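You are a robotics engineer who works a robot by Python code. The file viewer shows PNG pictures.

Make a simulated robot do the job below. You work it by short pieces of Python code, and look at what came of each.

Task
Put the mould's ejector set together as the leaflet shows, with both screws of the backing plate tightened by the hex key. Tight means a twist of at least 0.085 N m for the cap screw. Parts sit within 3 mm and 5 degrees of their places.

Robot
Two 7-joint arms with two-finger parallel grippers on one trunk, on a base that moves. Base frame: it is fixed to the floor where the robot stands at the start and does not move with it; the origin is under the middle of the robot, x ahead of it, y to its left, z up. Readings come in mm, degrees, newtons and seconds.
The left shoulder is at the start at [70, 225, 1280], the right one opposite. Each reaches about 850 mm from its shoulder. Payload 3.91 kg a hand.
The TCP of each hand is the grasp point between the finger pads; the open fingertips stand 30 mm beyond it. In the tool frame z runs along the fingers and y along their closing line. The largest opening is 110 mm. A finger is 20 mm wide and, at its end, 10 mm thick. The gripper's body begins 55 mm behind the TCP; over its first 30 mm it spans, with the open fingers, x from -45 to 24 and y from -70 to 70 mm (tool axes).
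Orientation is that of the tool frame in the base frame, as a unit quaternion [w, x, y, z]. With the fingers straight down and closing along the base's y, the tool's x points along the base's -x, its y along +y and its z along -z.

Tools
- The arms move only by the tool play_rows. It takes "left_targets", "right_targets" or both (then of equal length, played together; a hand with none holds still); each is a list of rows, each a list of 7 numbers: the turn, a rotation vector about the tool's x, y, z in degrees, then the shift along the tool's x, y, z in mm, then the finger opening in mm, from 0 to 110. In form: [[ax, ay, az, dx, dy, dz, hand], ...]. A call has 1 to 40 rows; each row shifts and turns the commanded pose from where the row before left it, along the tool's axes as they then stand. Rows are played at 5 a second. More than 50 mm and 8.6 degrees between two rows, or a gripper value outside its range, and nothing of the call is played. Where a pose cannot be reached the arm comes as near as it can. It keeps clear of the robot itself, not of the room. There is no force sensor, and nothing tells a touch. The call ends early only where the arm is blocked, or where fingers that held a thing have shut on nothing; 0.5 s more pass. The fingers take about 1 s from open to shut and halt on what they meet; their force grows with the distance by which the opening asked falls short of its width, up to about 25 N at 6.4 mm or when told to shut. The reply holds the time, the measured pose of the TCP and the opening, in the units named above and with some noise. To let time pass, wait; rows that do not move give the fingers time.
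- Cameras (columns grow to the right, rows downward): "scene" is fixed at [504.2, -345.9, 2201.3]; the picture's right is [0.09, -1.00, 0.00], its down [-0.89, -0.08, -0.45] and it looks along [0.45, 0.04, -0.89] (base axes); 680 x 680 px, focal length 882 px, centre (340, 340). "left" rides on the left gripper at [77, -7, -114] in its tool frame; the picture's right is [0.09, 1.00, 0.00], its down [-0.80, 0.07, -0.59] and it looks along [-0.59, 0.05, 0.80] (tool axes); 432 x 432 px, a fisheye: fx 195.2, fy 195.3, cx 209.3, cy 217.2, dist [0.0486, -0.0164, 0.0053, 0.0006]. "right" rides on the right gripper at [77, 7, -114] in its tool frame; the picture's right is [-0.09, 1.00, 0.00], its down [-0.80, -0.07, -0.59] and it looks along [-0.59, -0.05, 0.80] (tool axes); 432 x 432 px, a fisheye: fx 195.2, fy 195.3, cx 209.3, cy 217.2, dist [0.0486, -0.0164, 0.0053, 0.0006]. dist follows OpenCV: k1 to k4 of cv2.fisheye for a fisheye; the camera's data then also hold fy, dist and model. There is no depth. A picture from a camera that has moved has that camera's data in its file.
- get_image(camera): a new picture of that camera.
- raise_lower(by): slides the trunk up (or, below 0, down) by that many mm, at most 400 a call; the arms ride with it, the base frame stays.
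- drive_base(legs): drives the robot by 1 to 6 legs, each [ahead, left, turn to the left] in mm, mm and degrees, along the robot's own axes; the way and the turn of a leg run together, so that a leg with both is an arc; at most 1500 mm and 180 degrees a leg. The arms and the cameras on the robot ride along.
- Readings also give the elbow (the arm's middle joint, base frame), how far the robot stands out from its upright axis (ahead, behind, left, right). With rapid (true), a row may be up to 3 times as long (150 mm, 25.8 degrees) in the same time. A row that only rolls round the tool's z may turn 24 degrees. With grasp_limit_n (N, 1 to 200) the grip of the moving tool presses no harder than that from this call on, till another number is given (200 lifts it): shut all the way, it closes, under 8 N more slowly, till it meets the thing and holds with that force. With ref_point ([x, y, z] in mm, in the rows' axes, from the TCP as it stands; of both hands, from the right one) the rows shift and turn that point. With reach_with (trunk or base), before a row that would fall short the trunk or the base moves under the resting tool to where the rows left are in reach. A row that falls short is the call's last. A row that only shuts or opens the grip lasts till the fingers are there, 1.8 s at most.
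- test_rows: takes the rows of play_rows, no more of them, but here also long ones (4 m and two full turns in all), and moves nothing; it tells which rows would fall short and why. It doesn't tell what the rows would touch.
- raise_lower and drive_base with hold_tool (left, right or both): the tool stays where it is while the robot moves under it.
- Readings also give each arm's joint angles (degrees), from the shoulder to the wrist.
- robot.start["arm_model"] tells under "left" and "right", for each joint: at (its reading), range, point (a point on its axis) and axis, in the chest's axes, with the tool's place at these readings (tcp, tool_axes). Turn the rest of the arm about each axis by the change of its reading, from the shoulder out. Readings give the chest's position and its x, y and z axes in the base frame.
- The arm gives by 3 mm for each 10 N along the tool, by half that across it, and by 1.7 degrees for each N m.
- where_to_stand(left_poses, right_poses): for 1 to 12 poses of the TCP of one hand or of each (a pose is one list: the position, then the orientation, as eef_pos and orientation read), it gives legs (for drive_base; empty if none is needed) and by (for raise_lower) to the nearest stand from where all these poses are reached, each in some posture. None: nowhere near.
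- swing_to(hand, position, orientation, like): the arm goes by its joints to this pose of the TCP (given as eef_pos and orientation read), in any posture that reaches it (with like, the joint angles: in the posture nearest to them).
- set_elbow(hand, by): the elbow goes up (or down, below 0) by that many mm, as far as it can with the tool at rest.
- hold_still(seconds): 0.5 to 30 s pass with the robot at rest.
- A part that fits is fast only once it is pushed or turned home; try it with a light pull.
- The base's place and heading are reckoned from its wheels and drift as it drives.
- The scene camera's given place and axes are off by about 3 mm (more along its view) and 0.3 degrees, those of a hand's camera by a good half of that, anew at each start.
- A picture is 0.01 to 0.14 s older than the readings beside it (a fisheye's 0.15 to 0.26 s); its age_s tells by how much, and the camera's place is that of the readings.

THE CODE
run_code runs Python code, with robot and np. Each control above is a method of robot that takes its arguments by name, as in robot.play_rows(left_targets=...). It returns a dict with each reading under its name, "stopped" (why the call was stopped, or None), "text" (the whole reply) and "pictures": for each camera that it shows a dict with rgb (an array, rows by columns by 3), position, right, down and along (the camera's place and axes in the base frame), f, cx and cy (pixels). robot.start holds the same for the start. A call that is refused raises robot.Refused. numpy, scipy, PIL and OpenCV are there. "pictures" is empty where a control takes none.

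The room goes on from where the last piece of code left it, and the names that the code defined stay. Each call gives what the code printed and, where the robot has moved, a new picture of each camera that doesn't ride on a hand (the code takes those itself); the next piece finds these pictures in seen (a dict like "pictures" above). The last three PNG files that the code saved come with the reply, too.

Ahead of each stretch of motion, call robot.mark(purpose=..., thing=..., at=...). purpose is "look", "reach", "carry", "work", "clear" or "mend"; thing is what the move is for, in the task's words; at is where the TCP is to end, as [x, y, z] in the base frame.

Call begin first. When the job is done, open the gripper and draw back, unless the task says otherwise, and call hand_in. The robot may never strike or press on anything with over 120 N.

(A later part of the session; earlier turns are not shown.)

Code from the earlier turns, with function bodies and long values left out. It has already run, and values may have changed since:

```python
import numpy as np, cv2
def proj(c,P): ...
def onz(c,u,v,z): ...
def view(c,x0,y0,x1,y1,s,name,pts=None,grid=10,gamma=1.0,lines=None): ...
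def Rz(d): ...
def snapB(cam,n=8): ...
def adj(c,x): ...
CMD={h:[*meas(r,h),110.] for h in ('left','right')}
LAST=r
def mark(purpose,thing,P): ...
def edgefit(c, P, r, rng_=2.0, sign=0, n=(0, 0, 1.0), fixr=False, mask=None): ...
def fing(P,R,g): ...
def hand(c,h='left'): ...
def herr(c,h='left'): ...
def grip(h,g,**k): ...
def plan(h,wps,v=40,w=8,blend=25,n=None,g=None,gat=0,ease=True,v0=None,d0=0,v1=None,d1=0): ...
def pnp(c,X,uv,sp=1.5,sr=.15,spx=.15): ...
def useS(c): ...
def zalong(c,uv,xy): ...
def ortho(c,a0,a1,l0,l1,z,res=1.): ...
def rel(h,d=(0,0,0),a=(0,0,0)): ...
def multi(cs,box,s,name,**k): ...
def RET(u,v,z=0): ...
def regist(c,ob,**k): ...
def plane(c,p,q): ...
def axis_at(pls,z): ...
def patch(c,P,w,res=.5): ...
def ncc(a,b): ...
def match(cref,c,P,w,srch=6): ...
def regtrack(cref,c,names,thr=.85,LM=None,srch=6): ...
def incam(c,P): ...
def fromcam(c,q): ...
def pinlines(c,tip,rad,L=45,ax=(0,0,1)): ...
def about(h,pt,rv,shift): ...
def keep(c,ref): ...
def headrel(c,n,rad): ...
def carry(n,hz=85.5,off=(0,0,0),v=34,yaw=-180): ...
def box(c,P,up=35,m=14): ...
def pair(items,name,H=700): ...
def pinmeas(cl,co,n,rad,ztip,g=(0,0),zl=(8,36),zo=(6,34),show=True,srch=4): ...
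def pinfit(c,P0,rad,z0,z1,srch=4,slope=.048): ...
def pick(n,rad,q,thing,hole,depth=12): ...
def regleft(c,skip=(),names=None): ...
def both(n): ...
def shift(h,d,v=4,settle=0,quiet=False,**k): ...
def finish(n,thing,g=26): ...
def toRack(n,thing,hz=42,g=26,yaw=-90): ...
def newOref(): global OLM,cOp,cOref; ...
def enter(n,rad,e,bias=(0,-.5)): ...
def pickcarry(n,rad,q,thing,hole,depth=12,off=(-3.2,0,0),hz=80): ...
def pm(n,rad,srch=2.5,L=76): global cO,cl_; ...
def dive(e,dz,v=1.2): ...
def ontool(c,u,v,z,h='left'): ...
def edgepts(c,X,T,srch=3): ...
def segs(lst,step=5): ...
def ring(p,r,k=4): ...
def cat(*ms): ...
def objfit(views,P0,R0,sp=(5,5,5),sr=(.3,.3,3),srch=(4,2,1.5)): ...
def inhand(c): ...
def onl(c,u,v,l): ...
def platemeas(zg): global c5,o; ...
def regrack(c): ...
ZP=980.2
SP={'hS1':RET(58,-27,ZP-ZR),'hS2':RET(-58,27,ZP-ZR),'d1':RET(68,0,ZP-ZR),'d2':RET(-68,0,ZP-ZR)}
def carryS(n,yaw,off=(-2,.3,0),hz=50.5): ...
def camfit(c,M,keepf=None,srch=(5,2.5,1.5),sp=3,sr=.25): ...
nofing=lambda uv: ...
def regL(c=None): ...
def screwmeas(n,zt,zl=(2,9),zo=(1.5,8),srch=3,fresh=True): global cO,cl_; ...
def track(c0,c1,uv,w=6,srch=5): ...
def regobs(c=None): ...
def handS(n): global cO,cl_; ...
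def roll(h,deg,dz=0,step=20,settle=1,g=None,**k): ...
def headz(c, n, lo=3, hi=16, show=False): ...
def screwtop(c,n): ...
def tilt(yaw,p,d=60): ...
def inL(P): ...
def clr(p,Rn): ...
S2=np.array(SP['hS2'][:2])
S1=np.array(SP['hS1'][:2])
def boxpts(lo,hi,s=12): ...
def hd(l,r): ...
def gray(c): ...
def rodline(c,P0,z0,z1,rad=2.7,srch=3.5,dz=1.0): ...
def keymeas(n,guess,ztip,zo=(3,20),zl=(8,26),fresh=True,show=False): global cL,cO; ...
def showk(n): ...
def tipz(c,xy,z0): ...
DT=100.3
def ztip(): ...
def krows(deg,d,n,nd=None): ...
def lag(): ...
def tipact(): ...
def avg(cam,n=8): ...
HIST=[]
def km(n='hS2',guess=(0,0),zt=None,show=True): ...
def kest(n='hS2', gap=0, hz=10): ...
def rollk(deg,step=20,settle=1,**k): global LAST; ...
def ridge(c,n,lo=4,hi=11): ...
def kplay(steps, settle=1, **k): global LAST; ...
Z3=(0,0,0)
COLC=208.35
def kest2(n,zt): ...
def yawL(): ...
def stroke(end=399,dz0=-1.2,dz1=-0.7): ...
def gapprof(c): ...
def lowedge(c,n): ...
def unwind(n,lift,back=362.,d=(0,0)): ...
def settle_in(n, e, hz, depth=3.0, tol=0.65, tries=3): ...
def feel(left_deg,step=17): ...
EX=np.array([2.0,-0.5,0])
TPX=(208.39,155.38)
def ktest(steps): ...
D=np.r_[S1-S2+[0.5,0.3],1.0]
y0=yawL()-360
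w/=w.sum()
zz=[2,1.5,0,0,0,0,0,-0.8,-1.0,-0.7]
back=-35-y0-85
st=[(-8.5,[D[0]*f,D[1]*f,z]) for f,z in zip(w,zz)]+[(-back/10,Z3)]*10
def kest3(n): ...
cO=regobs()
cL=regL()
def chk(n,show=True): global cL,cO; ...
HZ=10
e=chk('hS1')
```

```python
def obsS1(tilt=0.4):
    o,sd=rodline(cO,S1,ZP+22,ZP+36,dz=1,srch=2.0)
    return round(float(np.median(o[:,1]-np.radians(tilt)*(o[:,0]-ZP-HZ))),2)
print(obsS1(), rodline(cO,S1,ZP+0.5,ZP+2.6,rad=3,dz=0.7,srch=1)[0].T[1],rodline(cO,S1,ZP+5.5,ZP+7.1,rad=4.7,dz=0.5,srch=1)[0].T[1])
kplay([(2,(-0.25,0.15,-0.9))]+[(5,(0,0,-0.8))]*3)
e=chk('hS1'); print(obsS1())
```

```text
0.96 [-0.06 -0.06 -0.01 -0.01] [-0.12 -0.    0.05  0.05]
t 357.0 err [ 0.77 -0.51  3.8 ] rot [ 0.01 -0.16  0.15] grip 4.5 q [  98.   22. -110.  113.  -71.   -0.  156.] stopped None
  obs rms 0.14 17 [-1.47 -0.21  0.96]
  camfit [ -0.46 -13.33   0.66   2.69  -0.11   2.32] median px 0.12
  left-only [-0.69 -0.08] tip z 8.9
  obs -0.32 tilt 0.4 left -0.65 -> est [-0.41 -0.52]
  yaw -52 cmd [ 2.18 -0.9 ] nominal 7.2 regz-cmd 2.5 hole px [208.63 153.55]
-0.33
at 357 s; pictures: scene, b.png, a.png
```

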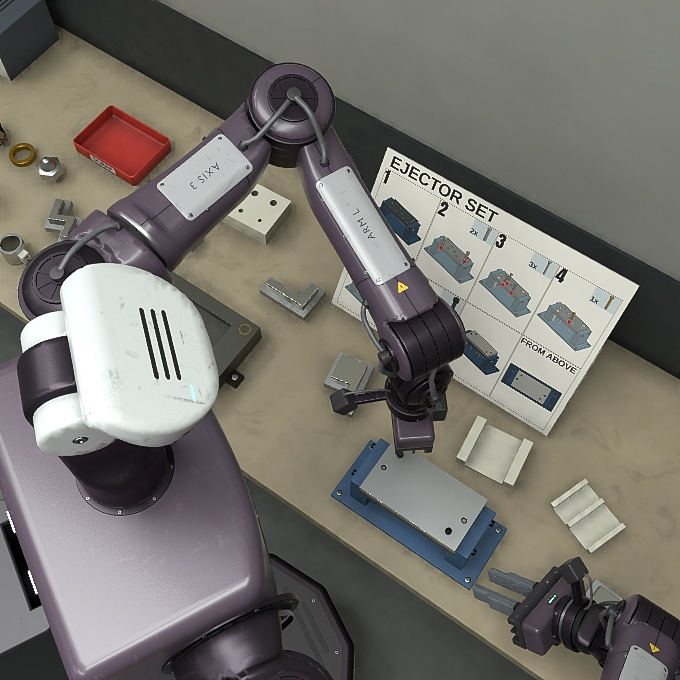

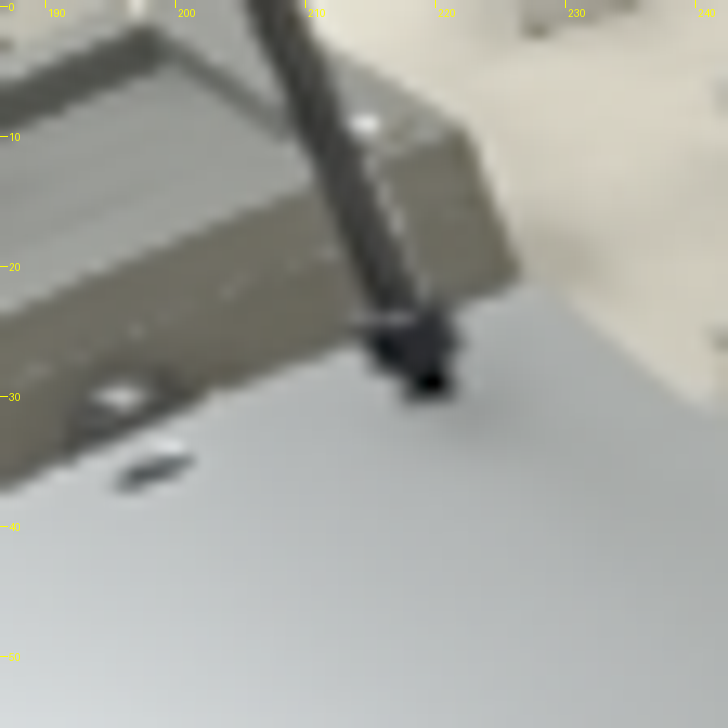

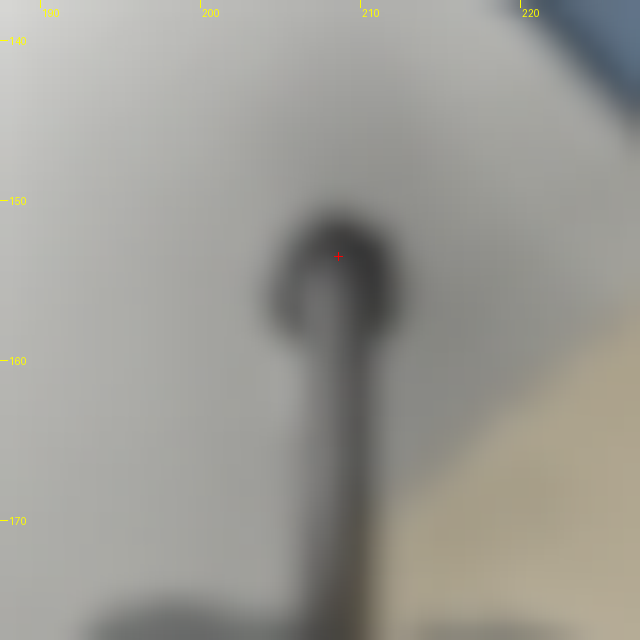

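```python
kplay([(8,(0.15,0.15,-0.4))]*2+[(8,(0,0,-0.3))]*4)
e=chk('hS1'); a_=obsS1(); print(a_)
lagz=hand(cL,'left')[0][2]-CMD['left'][0][2]
if abs(a_)<0.8 and lagz<4.0:
    tot=yawL()+397-8
    kplay([(tot/13,Z3)]*6+[(8,(0,0,-0.6))]+[(tot/13,Z3)]*7)
    e=chk('hS1'); print(obsS1(),ridge(cO,'hS1',6,13))
```

```text
t 358.6 err [ 1.8  -1.37  3.6 ] rot [ 0.1  -0.21  0.19] grip 4.5 q [ 103.   20. -115.  113.  -66.    3.  110.] stopped None
  obs rms 0.13 17 [-1.59 -0.26  0.77]
  camfit [ 0.03 -3.34 -1.41 -0.07  0.01  0.41] median px 0.1
  left-only [0.23 0.22] tip z 7.1
  obs 0.18 tilt -0.1 left 0.20 -> est [ 3.13 17.01]
  yaw -100 cmd [ 1.   -1.39] nominal 5.2 regz-cmd 2.7 hole px [208.24 153.64]
0.02
t 362.2 err [ 2.75 -0.29  2.5 ] rot [ 0.32  0.07 -0.07] grip 4.5 q [ 128.   -0. -144.  117.  -28.   15. -172.] stopped None
  obs rms 0.15 16 [-2.54 -0.89  0.94]
  camfit [ -7.14 -12.06  -1.39   2.84  -2.57   0.37] median px 0.22
  left-only [-0.98  0.22] tip z 6.7
  obs 0.49 tilt -0.7 left -0.59 -> est [ 0.33 -0.98]
  yaw -37 cmd [ 2.76 -0.13] nominal 4.6 regz-cmd 2.9 hole px [208.34 154.28]
0.17 (np.float64(9.35), np.float64(10.0))
at 362 s; pictures: scene, b.png, a.png
```

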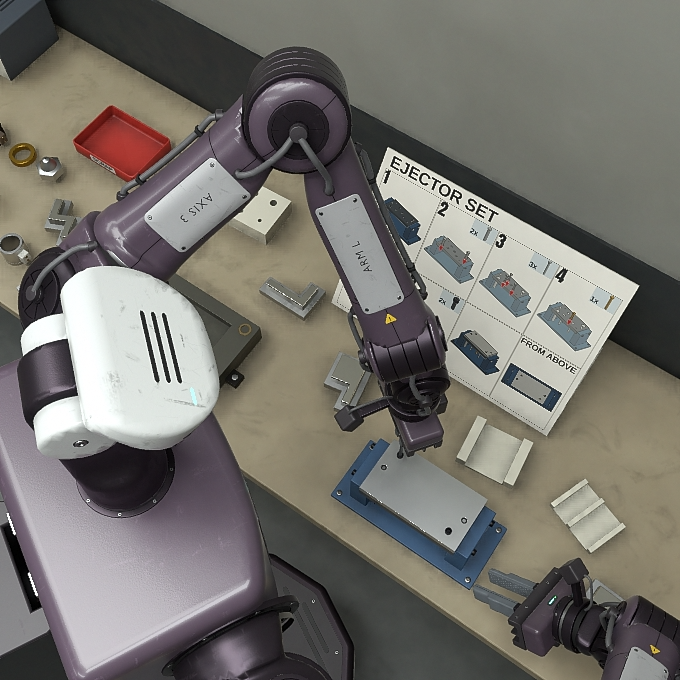

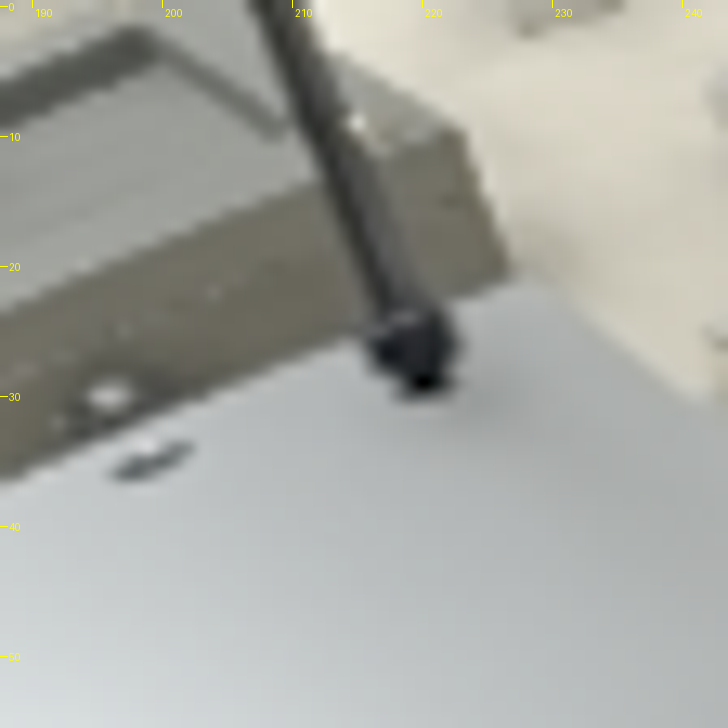

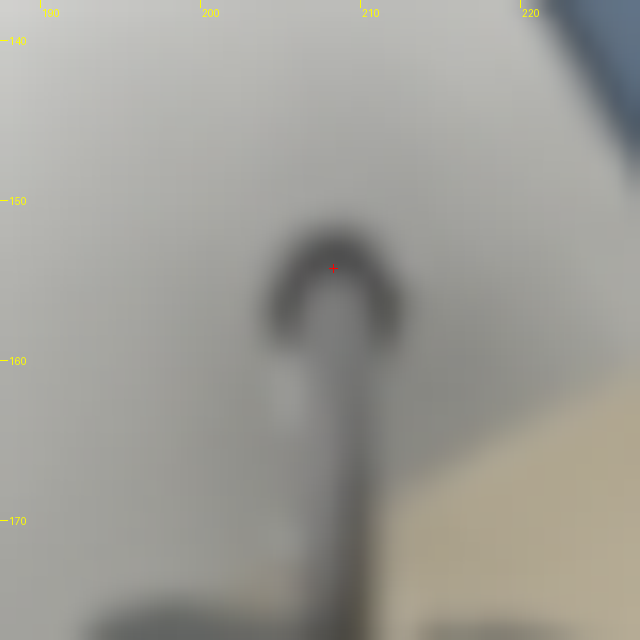

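```python
def est1(show=False):
    global cO,cL
    cO=regobs(); cL=regL(); Ph,R=hand(cL,'left'); P=CMD['left'][0]
    u,v=proj(cL,[*S1,ZP+HZ]); y=-(u-COLC)*1.18; a_=obsS1(0.2)
    d=np.r_[S1,0]-cO['position']; sd=np.array([d[1],-d[0]]); sd/=np.linalg.norm(sd)
    e=np.linalg.solve(np.array([sd,R[:2,1]]),[a_,y]); lg=Ph[2]-P[2]
    print('  yaw %.0f cmd'%yawL(),P[:2]-S1,'nominal %.1f regz-cmd %.1f'%(ztip()-ZP,lg),'hole px',proj(cL,[*S1,ZP]),'obs',a_,'est',e,'ridge',ridge(cO,'hS1',4,12)[0])
    HIST.append(('hS1',yawL(),P.copy(),e,cO,cL))
    if show: showk('hS1')
    return e,lg
HZ=9.1
unwind('hS1',5.6)
e,lg=est1(True)
```

```text
t 366.6 err [ 1.41 -0.07  2.9 ] rot [0.06 0.1  0.18] grip 4.5 q [  95.   23. -107.  112.  -74.   -1.  172.] stopped None
  obs rms 0.11 16 [-1.4   0.12  1.02]
  camfit [ 4.43  0.2  -0.88  0.25 -0.06 -0.97] median px 0.11
  yaw -35 cmd [ 2.78 -0.07] nominal 10.2 regz-cmd 2.5 hole px [207.44 152.84] obs 0.41 est [0.58 0.96] ridge 9.2
at 367 s; pictures: scene, b.png, a.png
```

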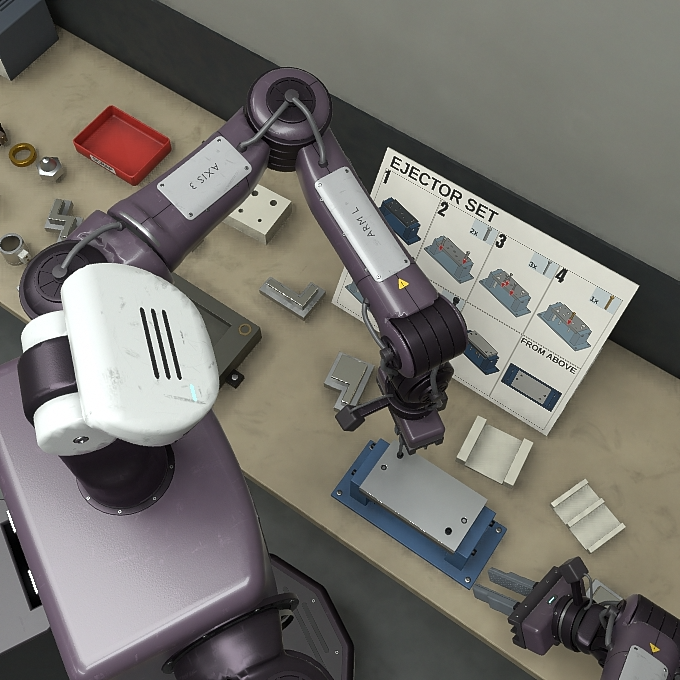

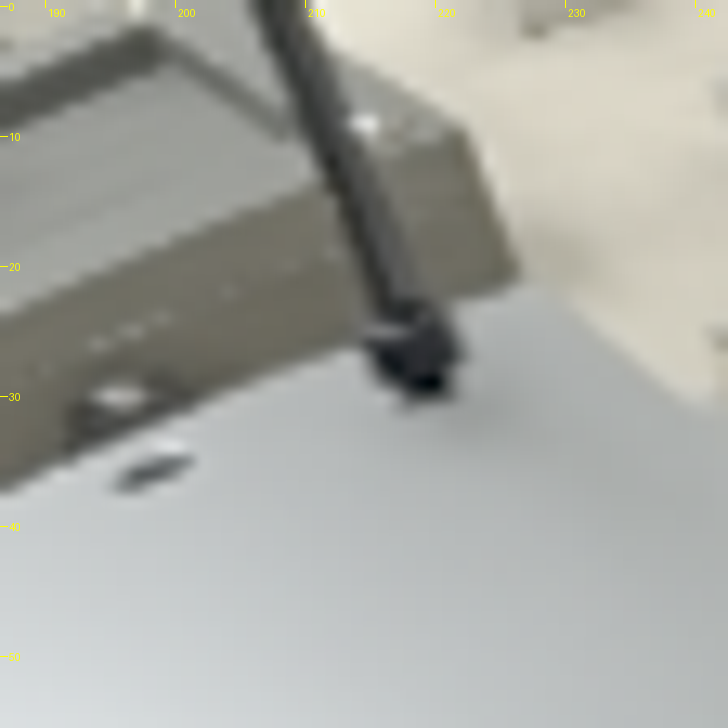

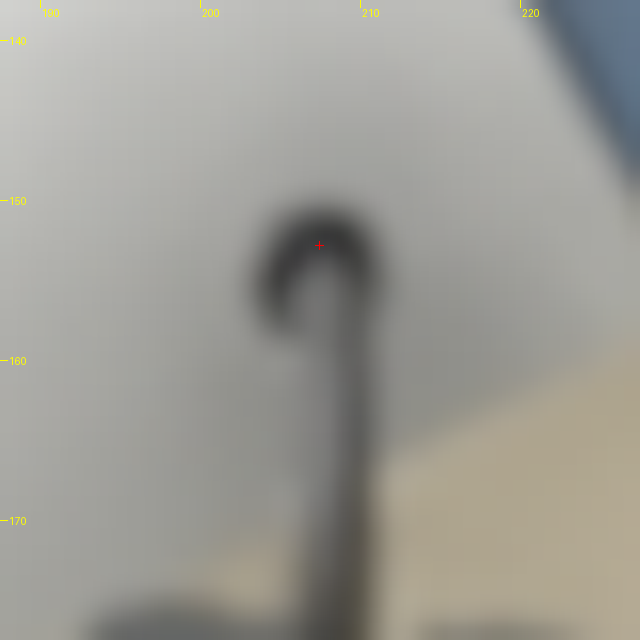

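```python
def reinsert(e,gain=0.7):
    dz=HZ-3.5-(ztip()-ZP)
    kplay([(0,(-gain*e[0],-gain*e[1],dz*0.16))]+[(0,(0,0,dz*0.28))]*3)
    e,lg=est1(True); return np.linalg.norm(e)<1.0 and lg<3.6
ok=reinsert(e); print(ok)
if ok:
    stroke(397,-1.0,-0.8); HZ=8.1; e,lg=est1(True)
```

```text
t 368.0 err [ 1.57 -1.6   3.2 ] rot [0.   0.   0.34] grip 4.5 q [  95.   22. -107.  112.  -74.   -2.  172.] stopped None
  obs rms 0.11 17 [-1.07  0.1   0.82]
  camfit [ 2.98 -1.13  0.72  0.13  0.02  0.1 ] median px 0.12
  yaw -35 cmd [ 2.38 -0.74] nominal 5.6 regz-cmd 2.4 hole px [209.12 154.12] obs 0.11 est [-0.07 -1.08] ridge 9.25
False
at 368 s; pictures: scene, b.png, a.png
```

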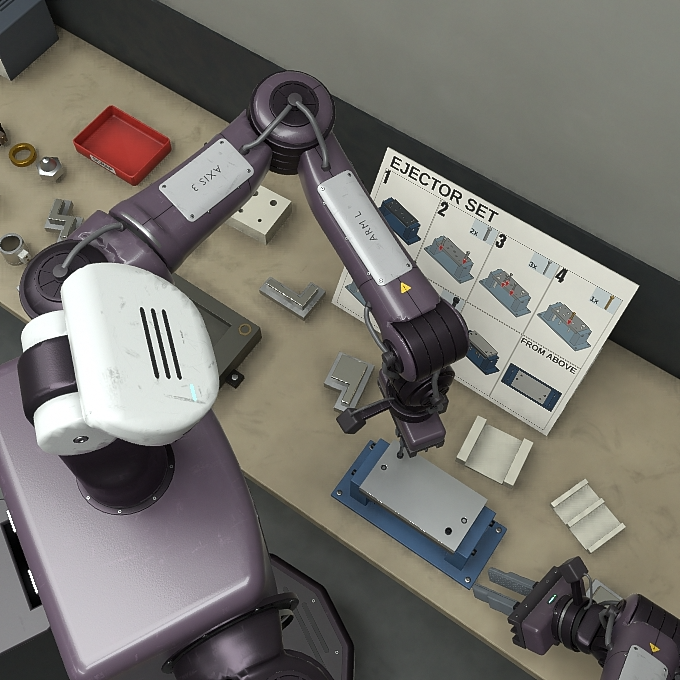

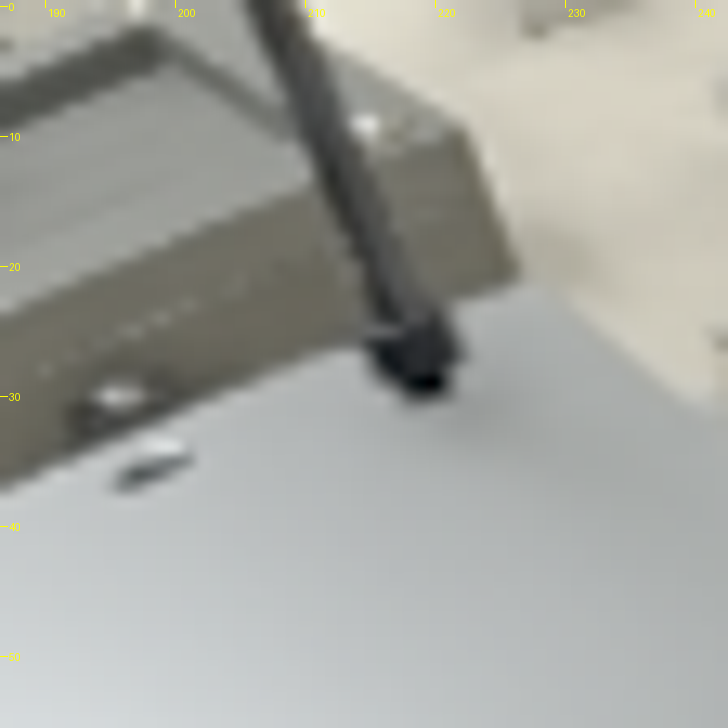

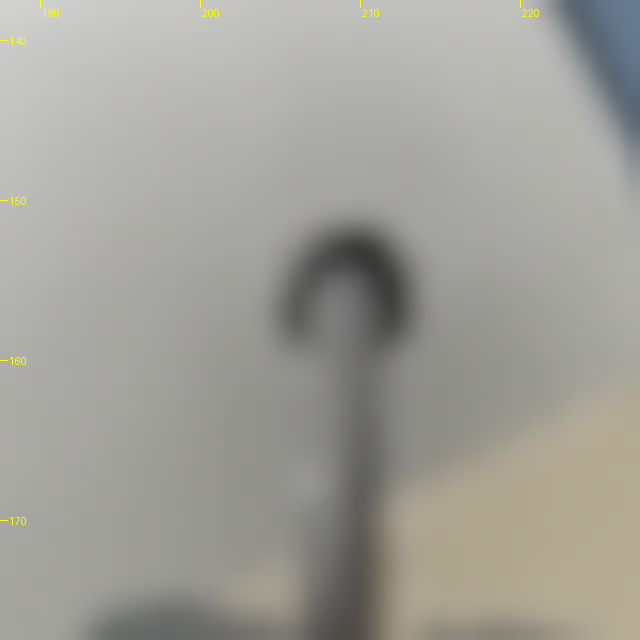

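```python
def stroke(end=397,dz0=-1.0,dz1=-0.8,d=(0,0)):
    tot=yawL()+end; a=(tot-24)/15
    kplay([(8,(d[0]/2,d[1]/2,dz0/2))]*2+[(a,Z3)]*7+[(8,(0,0,dz1))]+[(a,Z3)]*8)
stroke(d=(0.1,0.4)); HZ=8.0; e,lg=est1()
if LAST['left_grip_width']<4.7 and lg<4:
    unwind('hS1',5.4); e,lg=est1(True)
```

```text
t 373.2 err [ 1.13 -0.07  2.3 ] rot [ 0.06  0.1  -0.01] grip 4.5 q [ 127.    0. -143.  117.  -30.   15. -172.] stopped None
  obs rms 0.11 16 [-1.55 -0.31  1.04]
  camfit [ 2.32 -0.24 -0.25  0.18 -0.01  0.13] median px 0.1
  yaw -37 cmd [ 2.45 -0.41] nominal 3.8 regz-cmd 2.2 hole px [208.78 155.37] obs -0.06 est [-0.15 -0.52] ridge 8.25
t 377.9 err [ 1.09 -2.56  1.7 ] rot [0.06 0.1  0.18] grip 4.5 q [  97.   22. -109.  112.  -72.   -0.  172.] stopped None
  obs rms 0.13 17 [-1.41 -0.18  0.99]
  camfit [ 1.87 -1.34  0.87  0.23  0.01  0.18] median px 0.11
  yaw -35 cmd [ 2.48 -0.34] nominal 9.2 regz-cmd 2.3 hole px [208.96 152.48] obs 0.51 est [ 0.33 -1.1 ] ridge 8.1
at 378 s; pictures: scene, b.png, a.png
```

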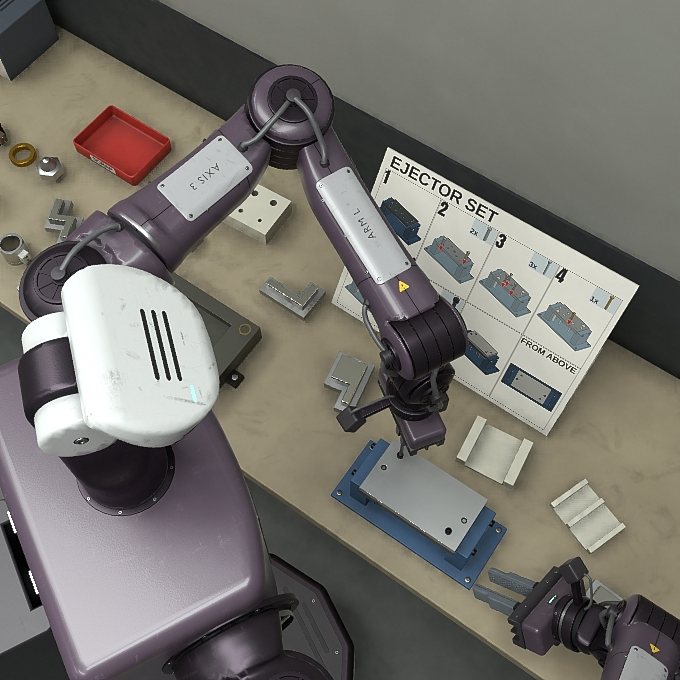

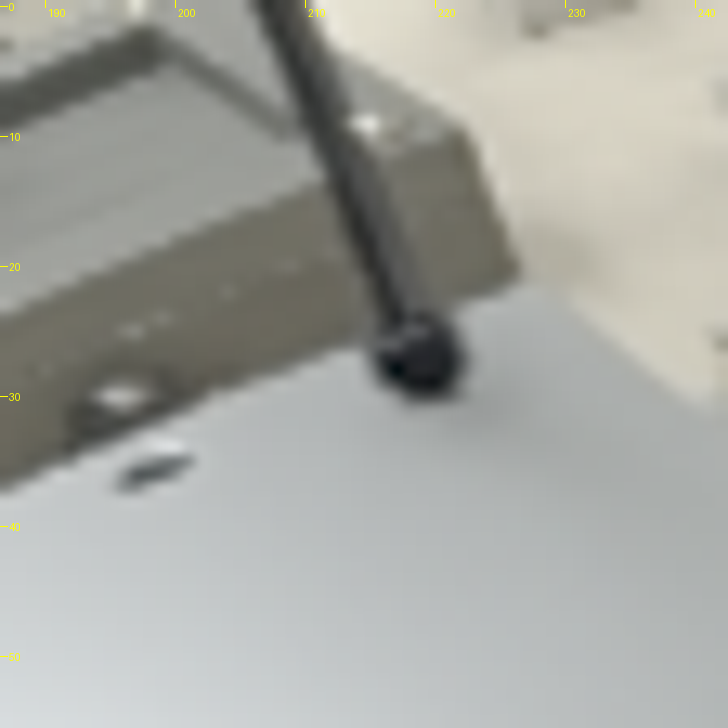

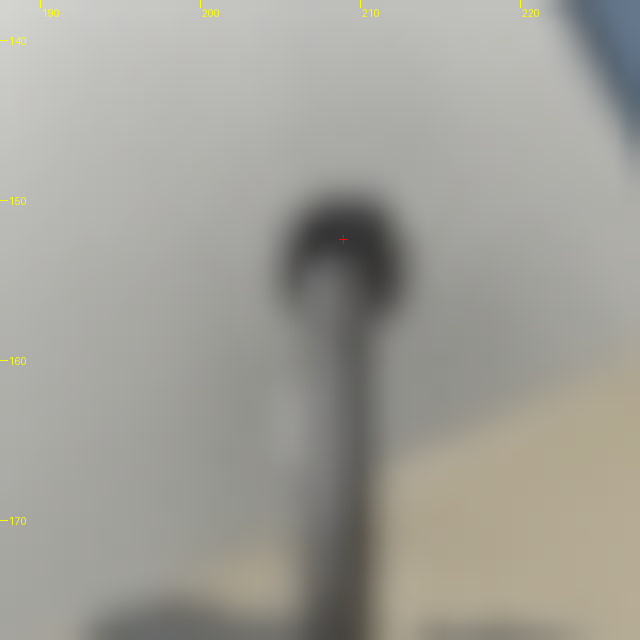

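```python
def reinsert(e,gain=0.6):
    dz=HZ-3.5-(ztip()-ZP)
    kplay([(0,(-gain*e[0],-gain*e[1],dz*0.16))]+[(0,(0,0,dz*0.28))]*3)
    e,lg=est1(True); return np.linalg.norm(e)<1.3 and lg<3.3, e
ok,e=reinsert(e); print(ok)
if ok:
    stroke(d=-0.4*e); HZ=7.0; e,lg=est1()
    if LAST['left_grip_width']<4.7 and lg<4:
        unwind('hS1',5.4); e,lg=est1(True)
```

```text
t 379.0 err [ 1.33 -2.28  2.7 ] rot [0.   0.   0.18] grip 4.5 q [  97.   22. -109.  112.  -72.   -1.  172.] stopped None
  obs rms 0.14 18 [-1.43 -0.29  0.79]
  camfit [ 2.06 -1.53  0.73  0.28  0.    0.08] median px 0.11
  yaw -35 cmd [2.28 0.32] nominal 4.5 regz-cmd 3.3 hole px [208.58 153.82] obs 0.16 est [ 0.09 -0.4 ] ridge 8.25
True
t 383.4 err [ 1.04 -0.73  2.9 ] rot [0.03 0.25 0.09] grip 4.5 q [ 127.    0. -143.  117.  -29.   15. -173.] stopped None
  obs rms 0.14 15 [-2.74 -1.19  0.73]
  camfit [ 1.61 -1.33 -0.83  0.24  0.01  0.2 ] median px 0.1
  yaw -37 cmd [2.22 0.41] nominal 2.7 regz-cmd 2.7 hole px [208.69 155.75] obs -0.06 est [-0.13 -0.4 ] ridge 7.25
t 387.7 err [ 2.17 -2.44  2.2 ] rot [-0.06 -0.1   0.08] grip 4.5 q [  96.   22. -108.  112.  -73.   -1.  172.] stopped None
  obs rms 0.14 17 [-1.28  0.08  0.96]
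  camfit [-11.86  -9.12  -1.18   2.44  -3.83  -0.44] median px 0.19
  yaw -35 cmd [2.24 0.48] nominal 8.1 regz-cmd 2.9 hole px [207.81 153.09] obs 1.31 est [ 1.21 -0.67] ridge 7.25
at 388 s; pictures: scene, b.png, a.png
```

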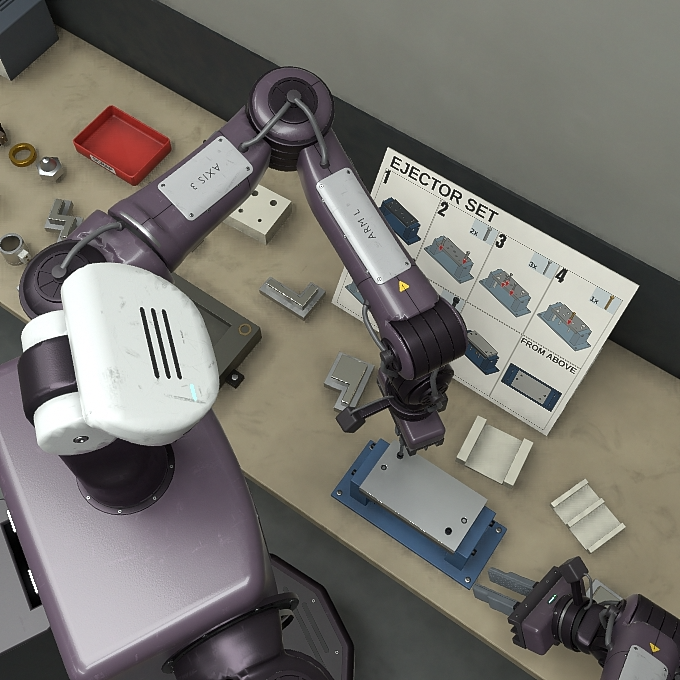

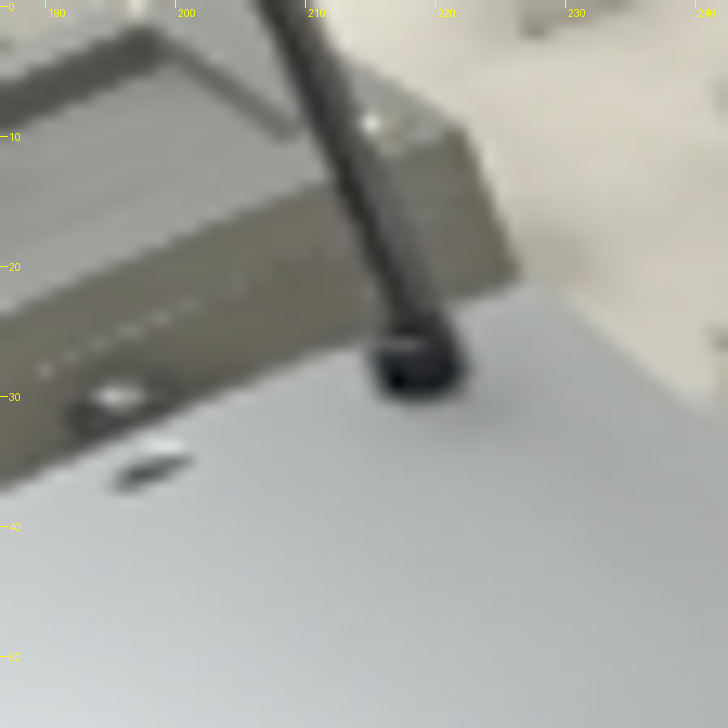

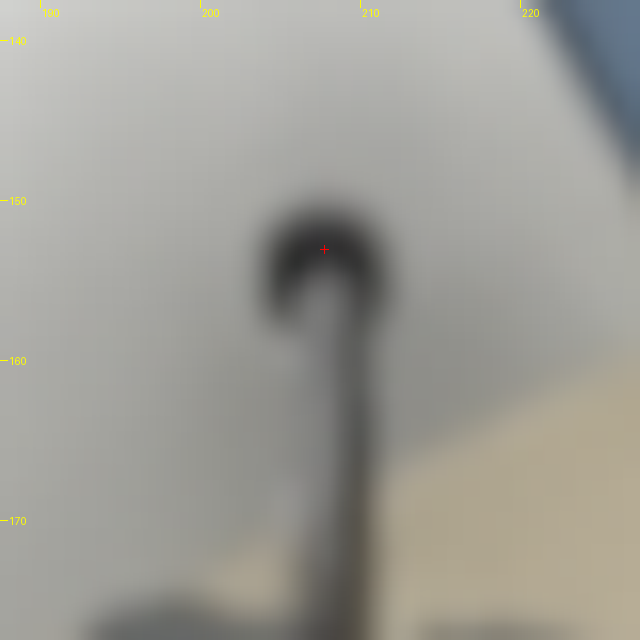

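```python
ok,e=reinsert(np.array([1.3,-0.15])); print(ok)
if ok:
    kplay([(8,(-0.2*e[0],-0.2*e[1],-0.5))]*2+[(22.2,Z3)]*6+[(8,(0,0,-0.8))]+[(22.2,Z3)]*6,settle=0)
    if LAST['left_grip_width']<4.65:
        rem=397-(35+24+12*22.2); rem=feel(rem,24)
    HZ=6.2; e,lg=est1(True)
```

```text
t 388.8 err [ 1.63 -1.21  1.5 ] rot [-0.16 -0.04  0.18] grip 4.5 q [  96.   22. -109.  112.  -73.   -2.  172.] stopped None
  obs rms 0.13 16 [-1.57 -0.14  0.91]
  camfit [ 2.14 -0.79  0.57  0.23 -0.03  0.  ] median px 0.11
  yaw -35 cmd [1.46 0.57] nominal 3.5 regz-cmd 3.4 hole px [208.19 155.03] obs -0.07 est [-0.03  0.25] ridge 7.45
False
at 389 s; pictures: scene, b.png, a.png
```

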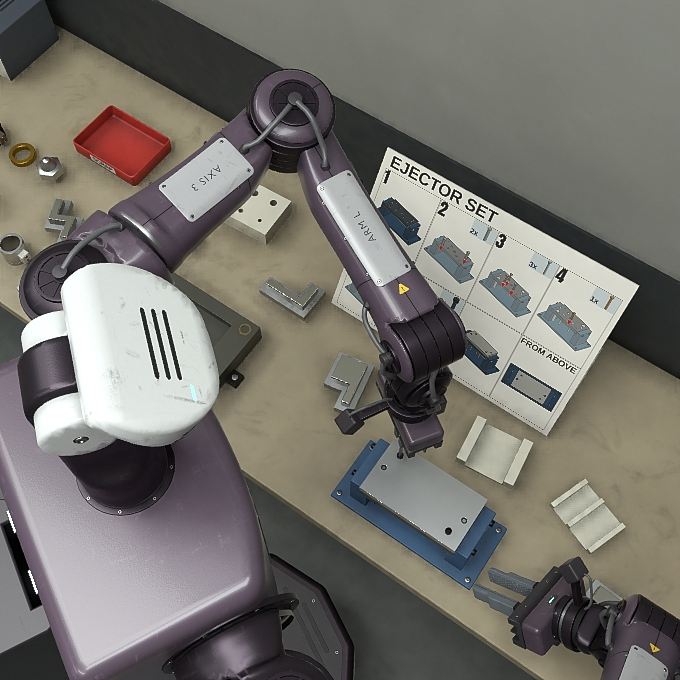

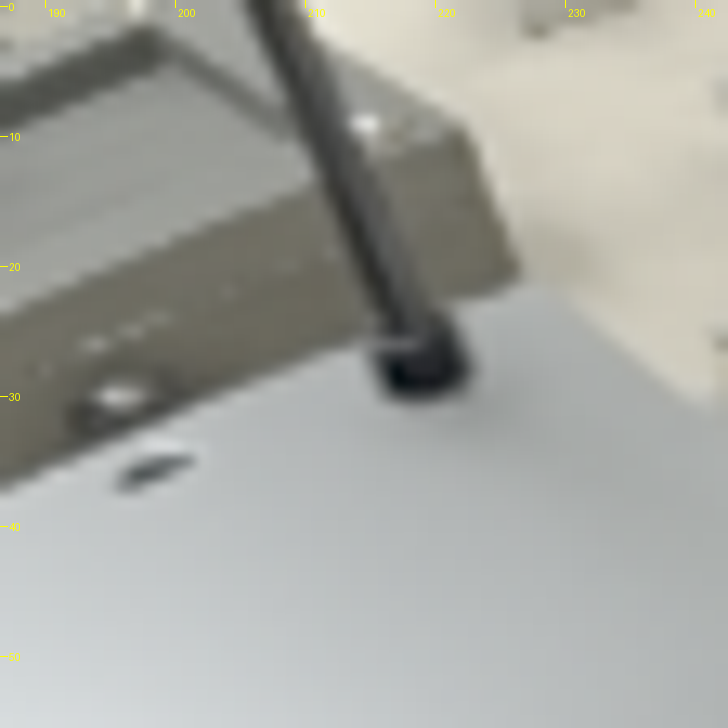

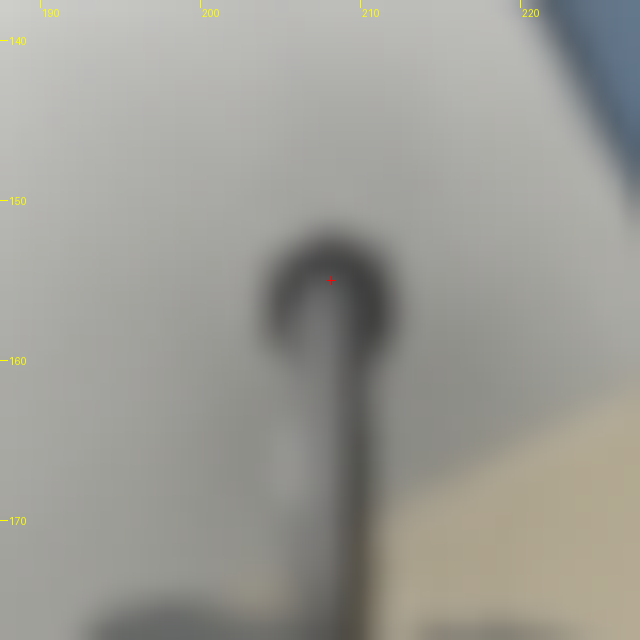

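```python
kplay([(8,(0.15,-0.1,-0.6))]*2+[(22.2,Z3)]*6+[(8,(0,0,-0.8))]+[(22.2,Z3)]*6,settle=0)
if LAST['left_grip_width']<4.65:
    rem=397-(35+24+12*22.2); rem=feel(rem,24)
HZ=6.2; e,lg=est1(True)
```

```text
t 392.3 err [ 2.24 -1.26  3.  ] rot [0.34 0.13 0.29] grip 4.5 q [ 117.   11. -132.  116.  -47.    9. -109.] stopped None
t 393.1 err [ 1.03 -1.77  2.3 ] rot [-0.02 -0.11 -0.01] grip 4.5 q [ 117.   11. -132.  115.  -47.    9. -132.] stopped None
   left 47.60000000000002 [ 21  16  19  25  32  61  98 111  94  57  25  15  21]
t 393.8 err [ 0.83 -2.55  2.2 ] rot [-0.06  0.15  0.02] grip 4.5 q [ 119.    9. -135.  116.  -43.   11. -155.] stopped None
   left 23.600000000000023 [ 32  23  20  24  33  61  94 104  85  50  21  15  21]
t 394.7 err [-0.23 -2.19  4.  ] rot [0.   0.   0.24] grip 4.7 q [ 127.   -0. -144.  116.  -29.   15. -172.] stopped None
   left 0.0 [ 51  48  38  24  27  70 119 138 115  67  25  14  23]
  obs rms 0.11 15 [-0.79  0.59  1.75]
  camfit [ -8.99 -11.65  -0.69   2.55  -2.72   1.18] median px 0.22
  yaw -37 cmd [1.74 0.3 ] nominal 1.5 regz-cmd 3.1 hole px [208.97 155.88] obs -0.21 est [-0.4  -1.13] ridge 6.15
at 395 s; pictures: scene, b.png, a.png
```

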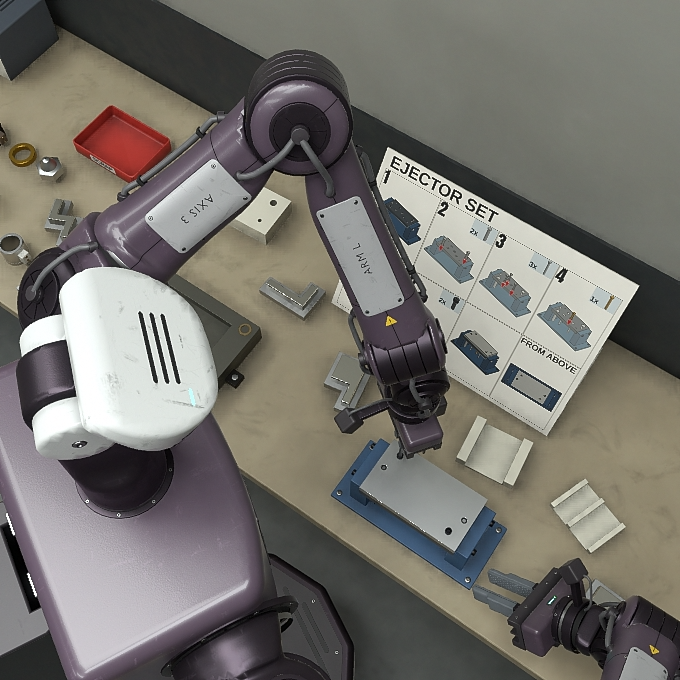

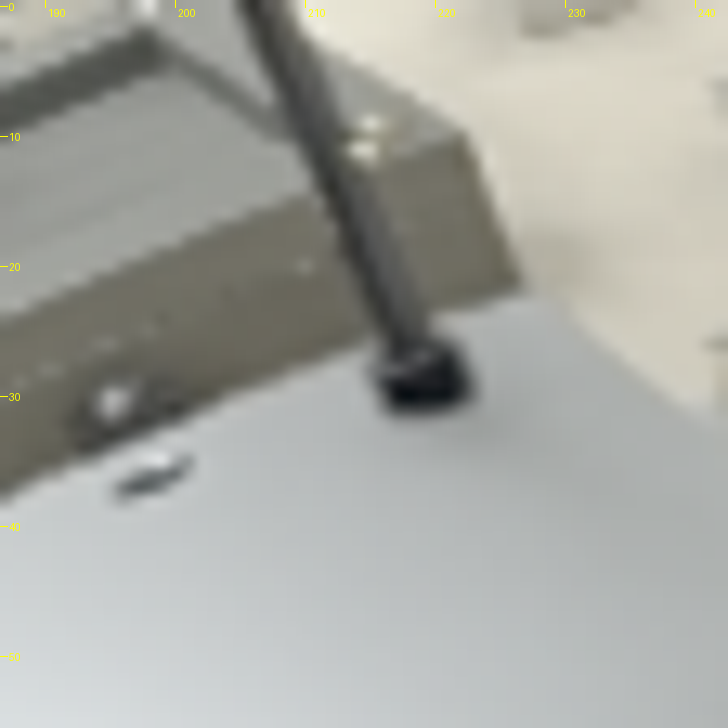

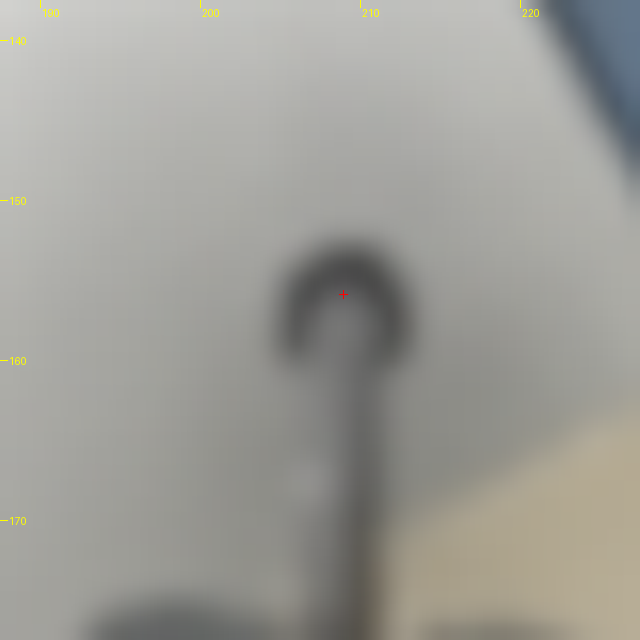

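```python
EX=np.array([1.3,-0.5,0])
unwind('hS1',5.8,242,d=(0.3,0.2)); e,lg=est1(True); kest3('hS1')
print(rodline(cO,S1,ZP+12,ZP+40,dz=2,srch=2.5)[0].T[1])
```

```text
t 398.1 err [ 1.01 -0.82  1.5 ] rot [-0.   -0.11 -0.14] grip 4.4 q [  99.   21. -112.  113.  -70.    1.   54.] stopped None
  obs rms 0.11 16 [-0.98  0.07  0.86]
  camfit [-0.39 -7.16 -6.57  1.1   0.81 -0.11] median px 0.13
  yaw -155 cmd [-0.27 -0.12] nominal 7.3 regz-cmd -5.0 hole px [207.6  154.54] obs 0.53 est [ 0.36 -1.03] ridge 6.05
  left-only [ 0.03 -1.06] tip z 1.5
[0.53 0.7  0.68 0.6  0.71 0.57 0.56 0.6  0.65 0.4  0.5  0.78 1.28 0.69]
at 398 s; pictures: scene, b.png, a.png
```

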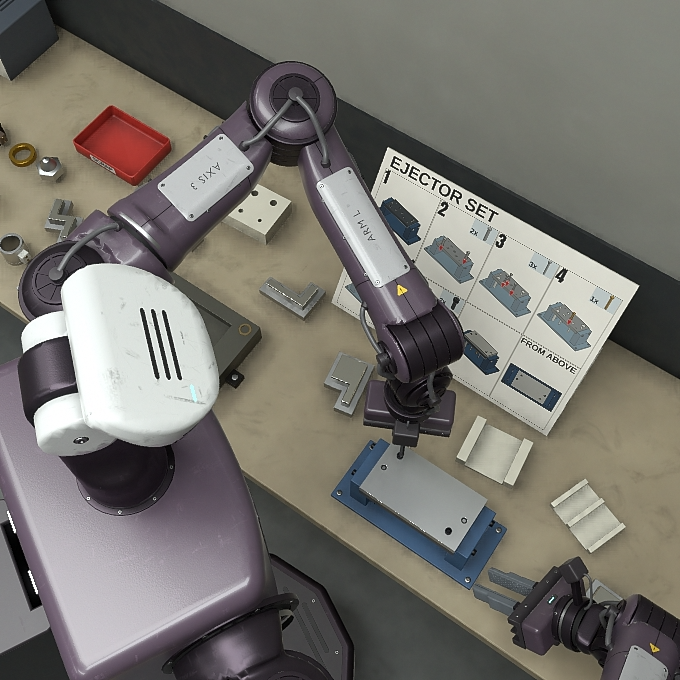

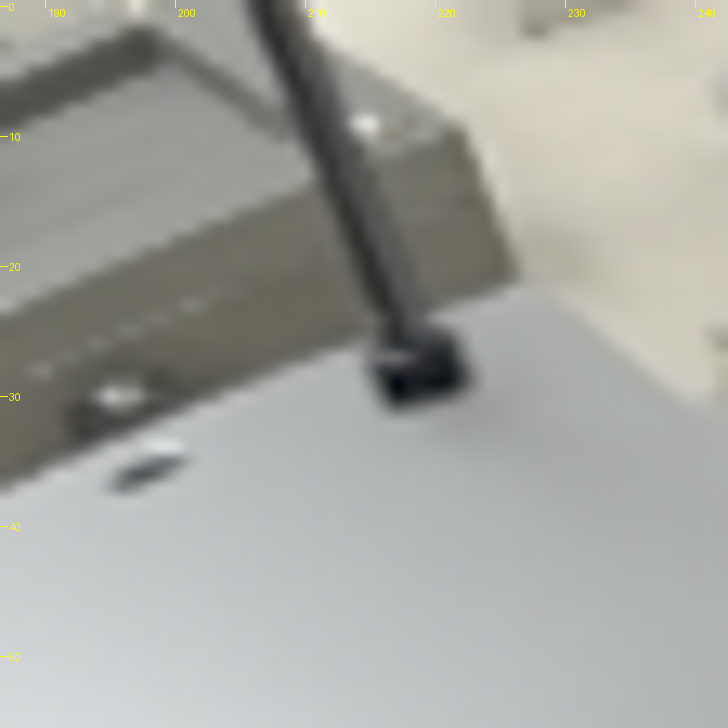

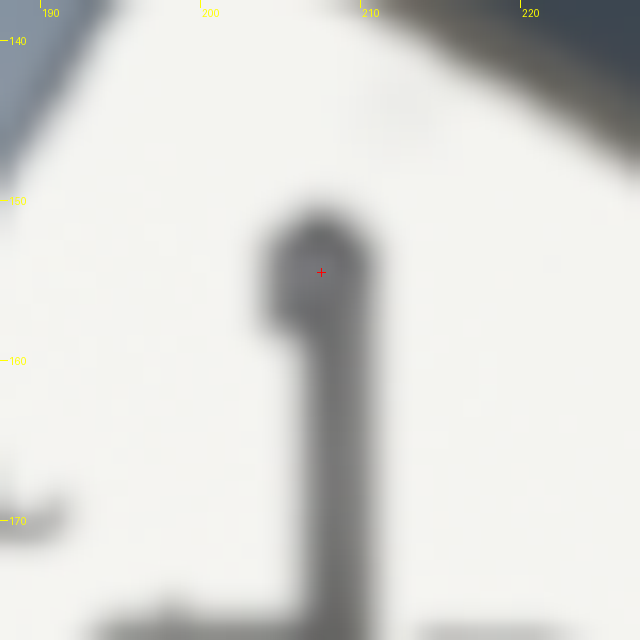

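```python
kplay([(0,(-0.25,0.85,-0.7))]+[(0,(0,0,-1.3))]*3)
e,lg=est1(True)
```

```text
t 399.2 err [ 1.04 -0.88  3.6 ] rot [-0.11  0.    0.09] grip 4.4 q [  99.   21. -112.  113.  -69.   -0.   54.] stopped None
  obs rms 0.13 17 [-1.34 -0.07  0.77]
  camfit [-3.13 -9.08 -3.22  1.68  0.33 -0.11] median px 0.15
  yaw -155 cmd [-0.52  0.73] nominal 2.7 regz-cmd -2.8 hole px [208.93 155.84] obs 0.08 est [0.19 0.64] ridge 6.05
at 399 s; pictures: scene, b.png, a.png
```

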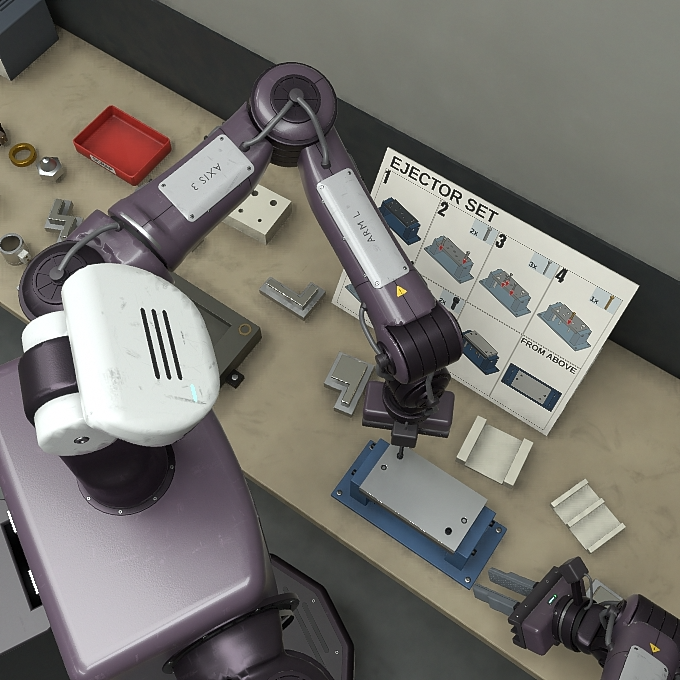

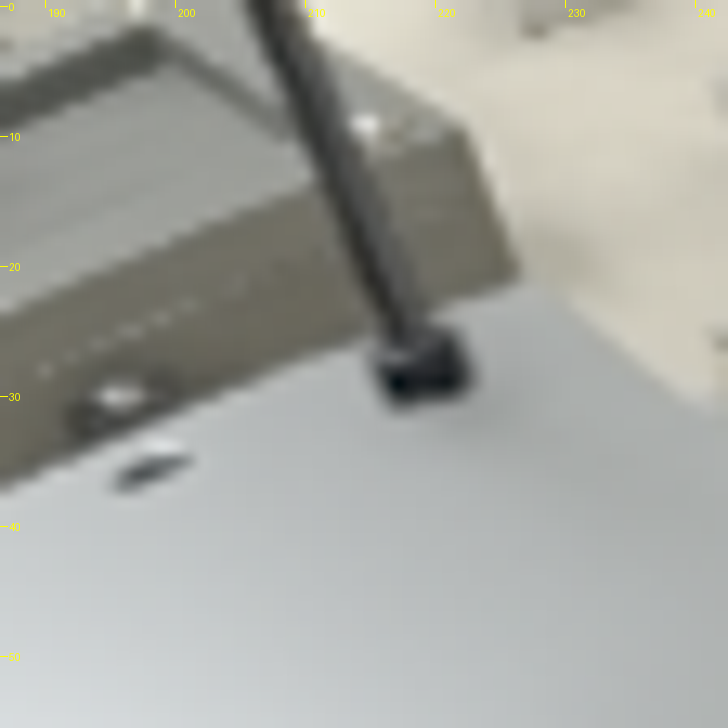

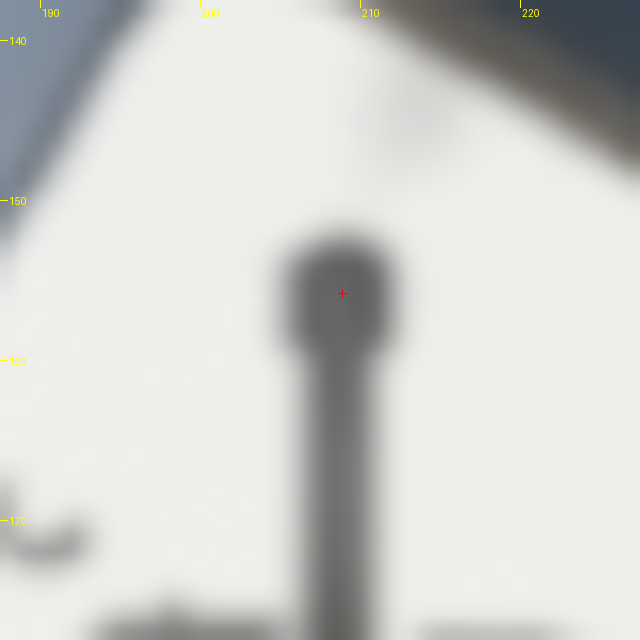

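```python
kplay([(6,(0,-0.15,-0.8))]*2,settle=0)
print(gapprof(snapB('left')))
if LAST['left_grip_width']<4.65: rem=feel(200,20)
print(yawL())
view(snapB('left'),180,140,240,245,8,'a.png',gamma=0.6)
```

```text
t 400.0 err [-0.2  -0.11  3.  ] rot [-0.1   0.13 -0.17] grip 4.4 q [ 100.   20. -114.  113.  -67.    1.   43.] stopped None
[53 45 37 31 26 49 82 95 80 48 24 25 34]
t 400.7 err [ 1.47 -1.33  2.1 ] rot [-0.33 -0.25 -0.25] grip 4.4 q [ 102.   20. -116.  114.  -65.    2.   23.] stopped None
   left 180 [ 53  40  31  29  28  52  86 100  84  52  31  34  41]
t 401.4 err [ 1.67 -2.3   2.  ] rot [ 0.09 -0.31  0.06] grip 4.4 q [ 104.   19. -118.  114.  -63.    3.    4.] stopped None
   left 160 [54 47 46 45 37 31 26 22 22 24 28 34 41]
t 402.1 err [ 1.92 -2.43  2.  ] rot [-0.16 -0.02  0.1 ] grip 4.4 q [ 106.   18. -120.  114.  -61.    4.  -16.] stopped None
   left 140 [ 47  42  42  39  36  59  96 110  94  62  42  42  46]
t 402.8 err [ 1.57 -2.51  1.9 ] rot [ 0.02  0.32 -0.18] grip 4.7 q [ 108.   16. -123.  114.  -58.    5.  -34.] stopped None
   left 120 [ 39  28  25  28  30  62 111 138 124  80  42  32  36]
112.99999999999999
at 403 s; pictures: scene, a.png
```

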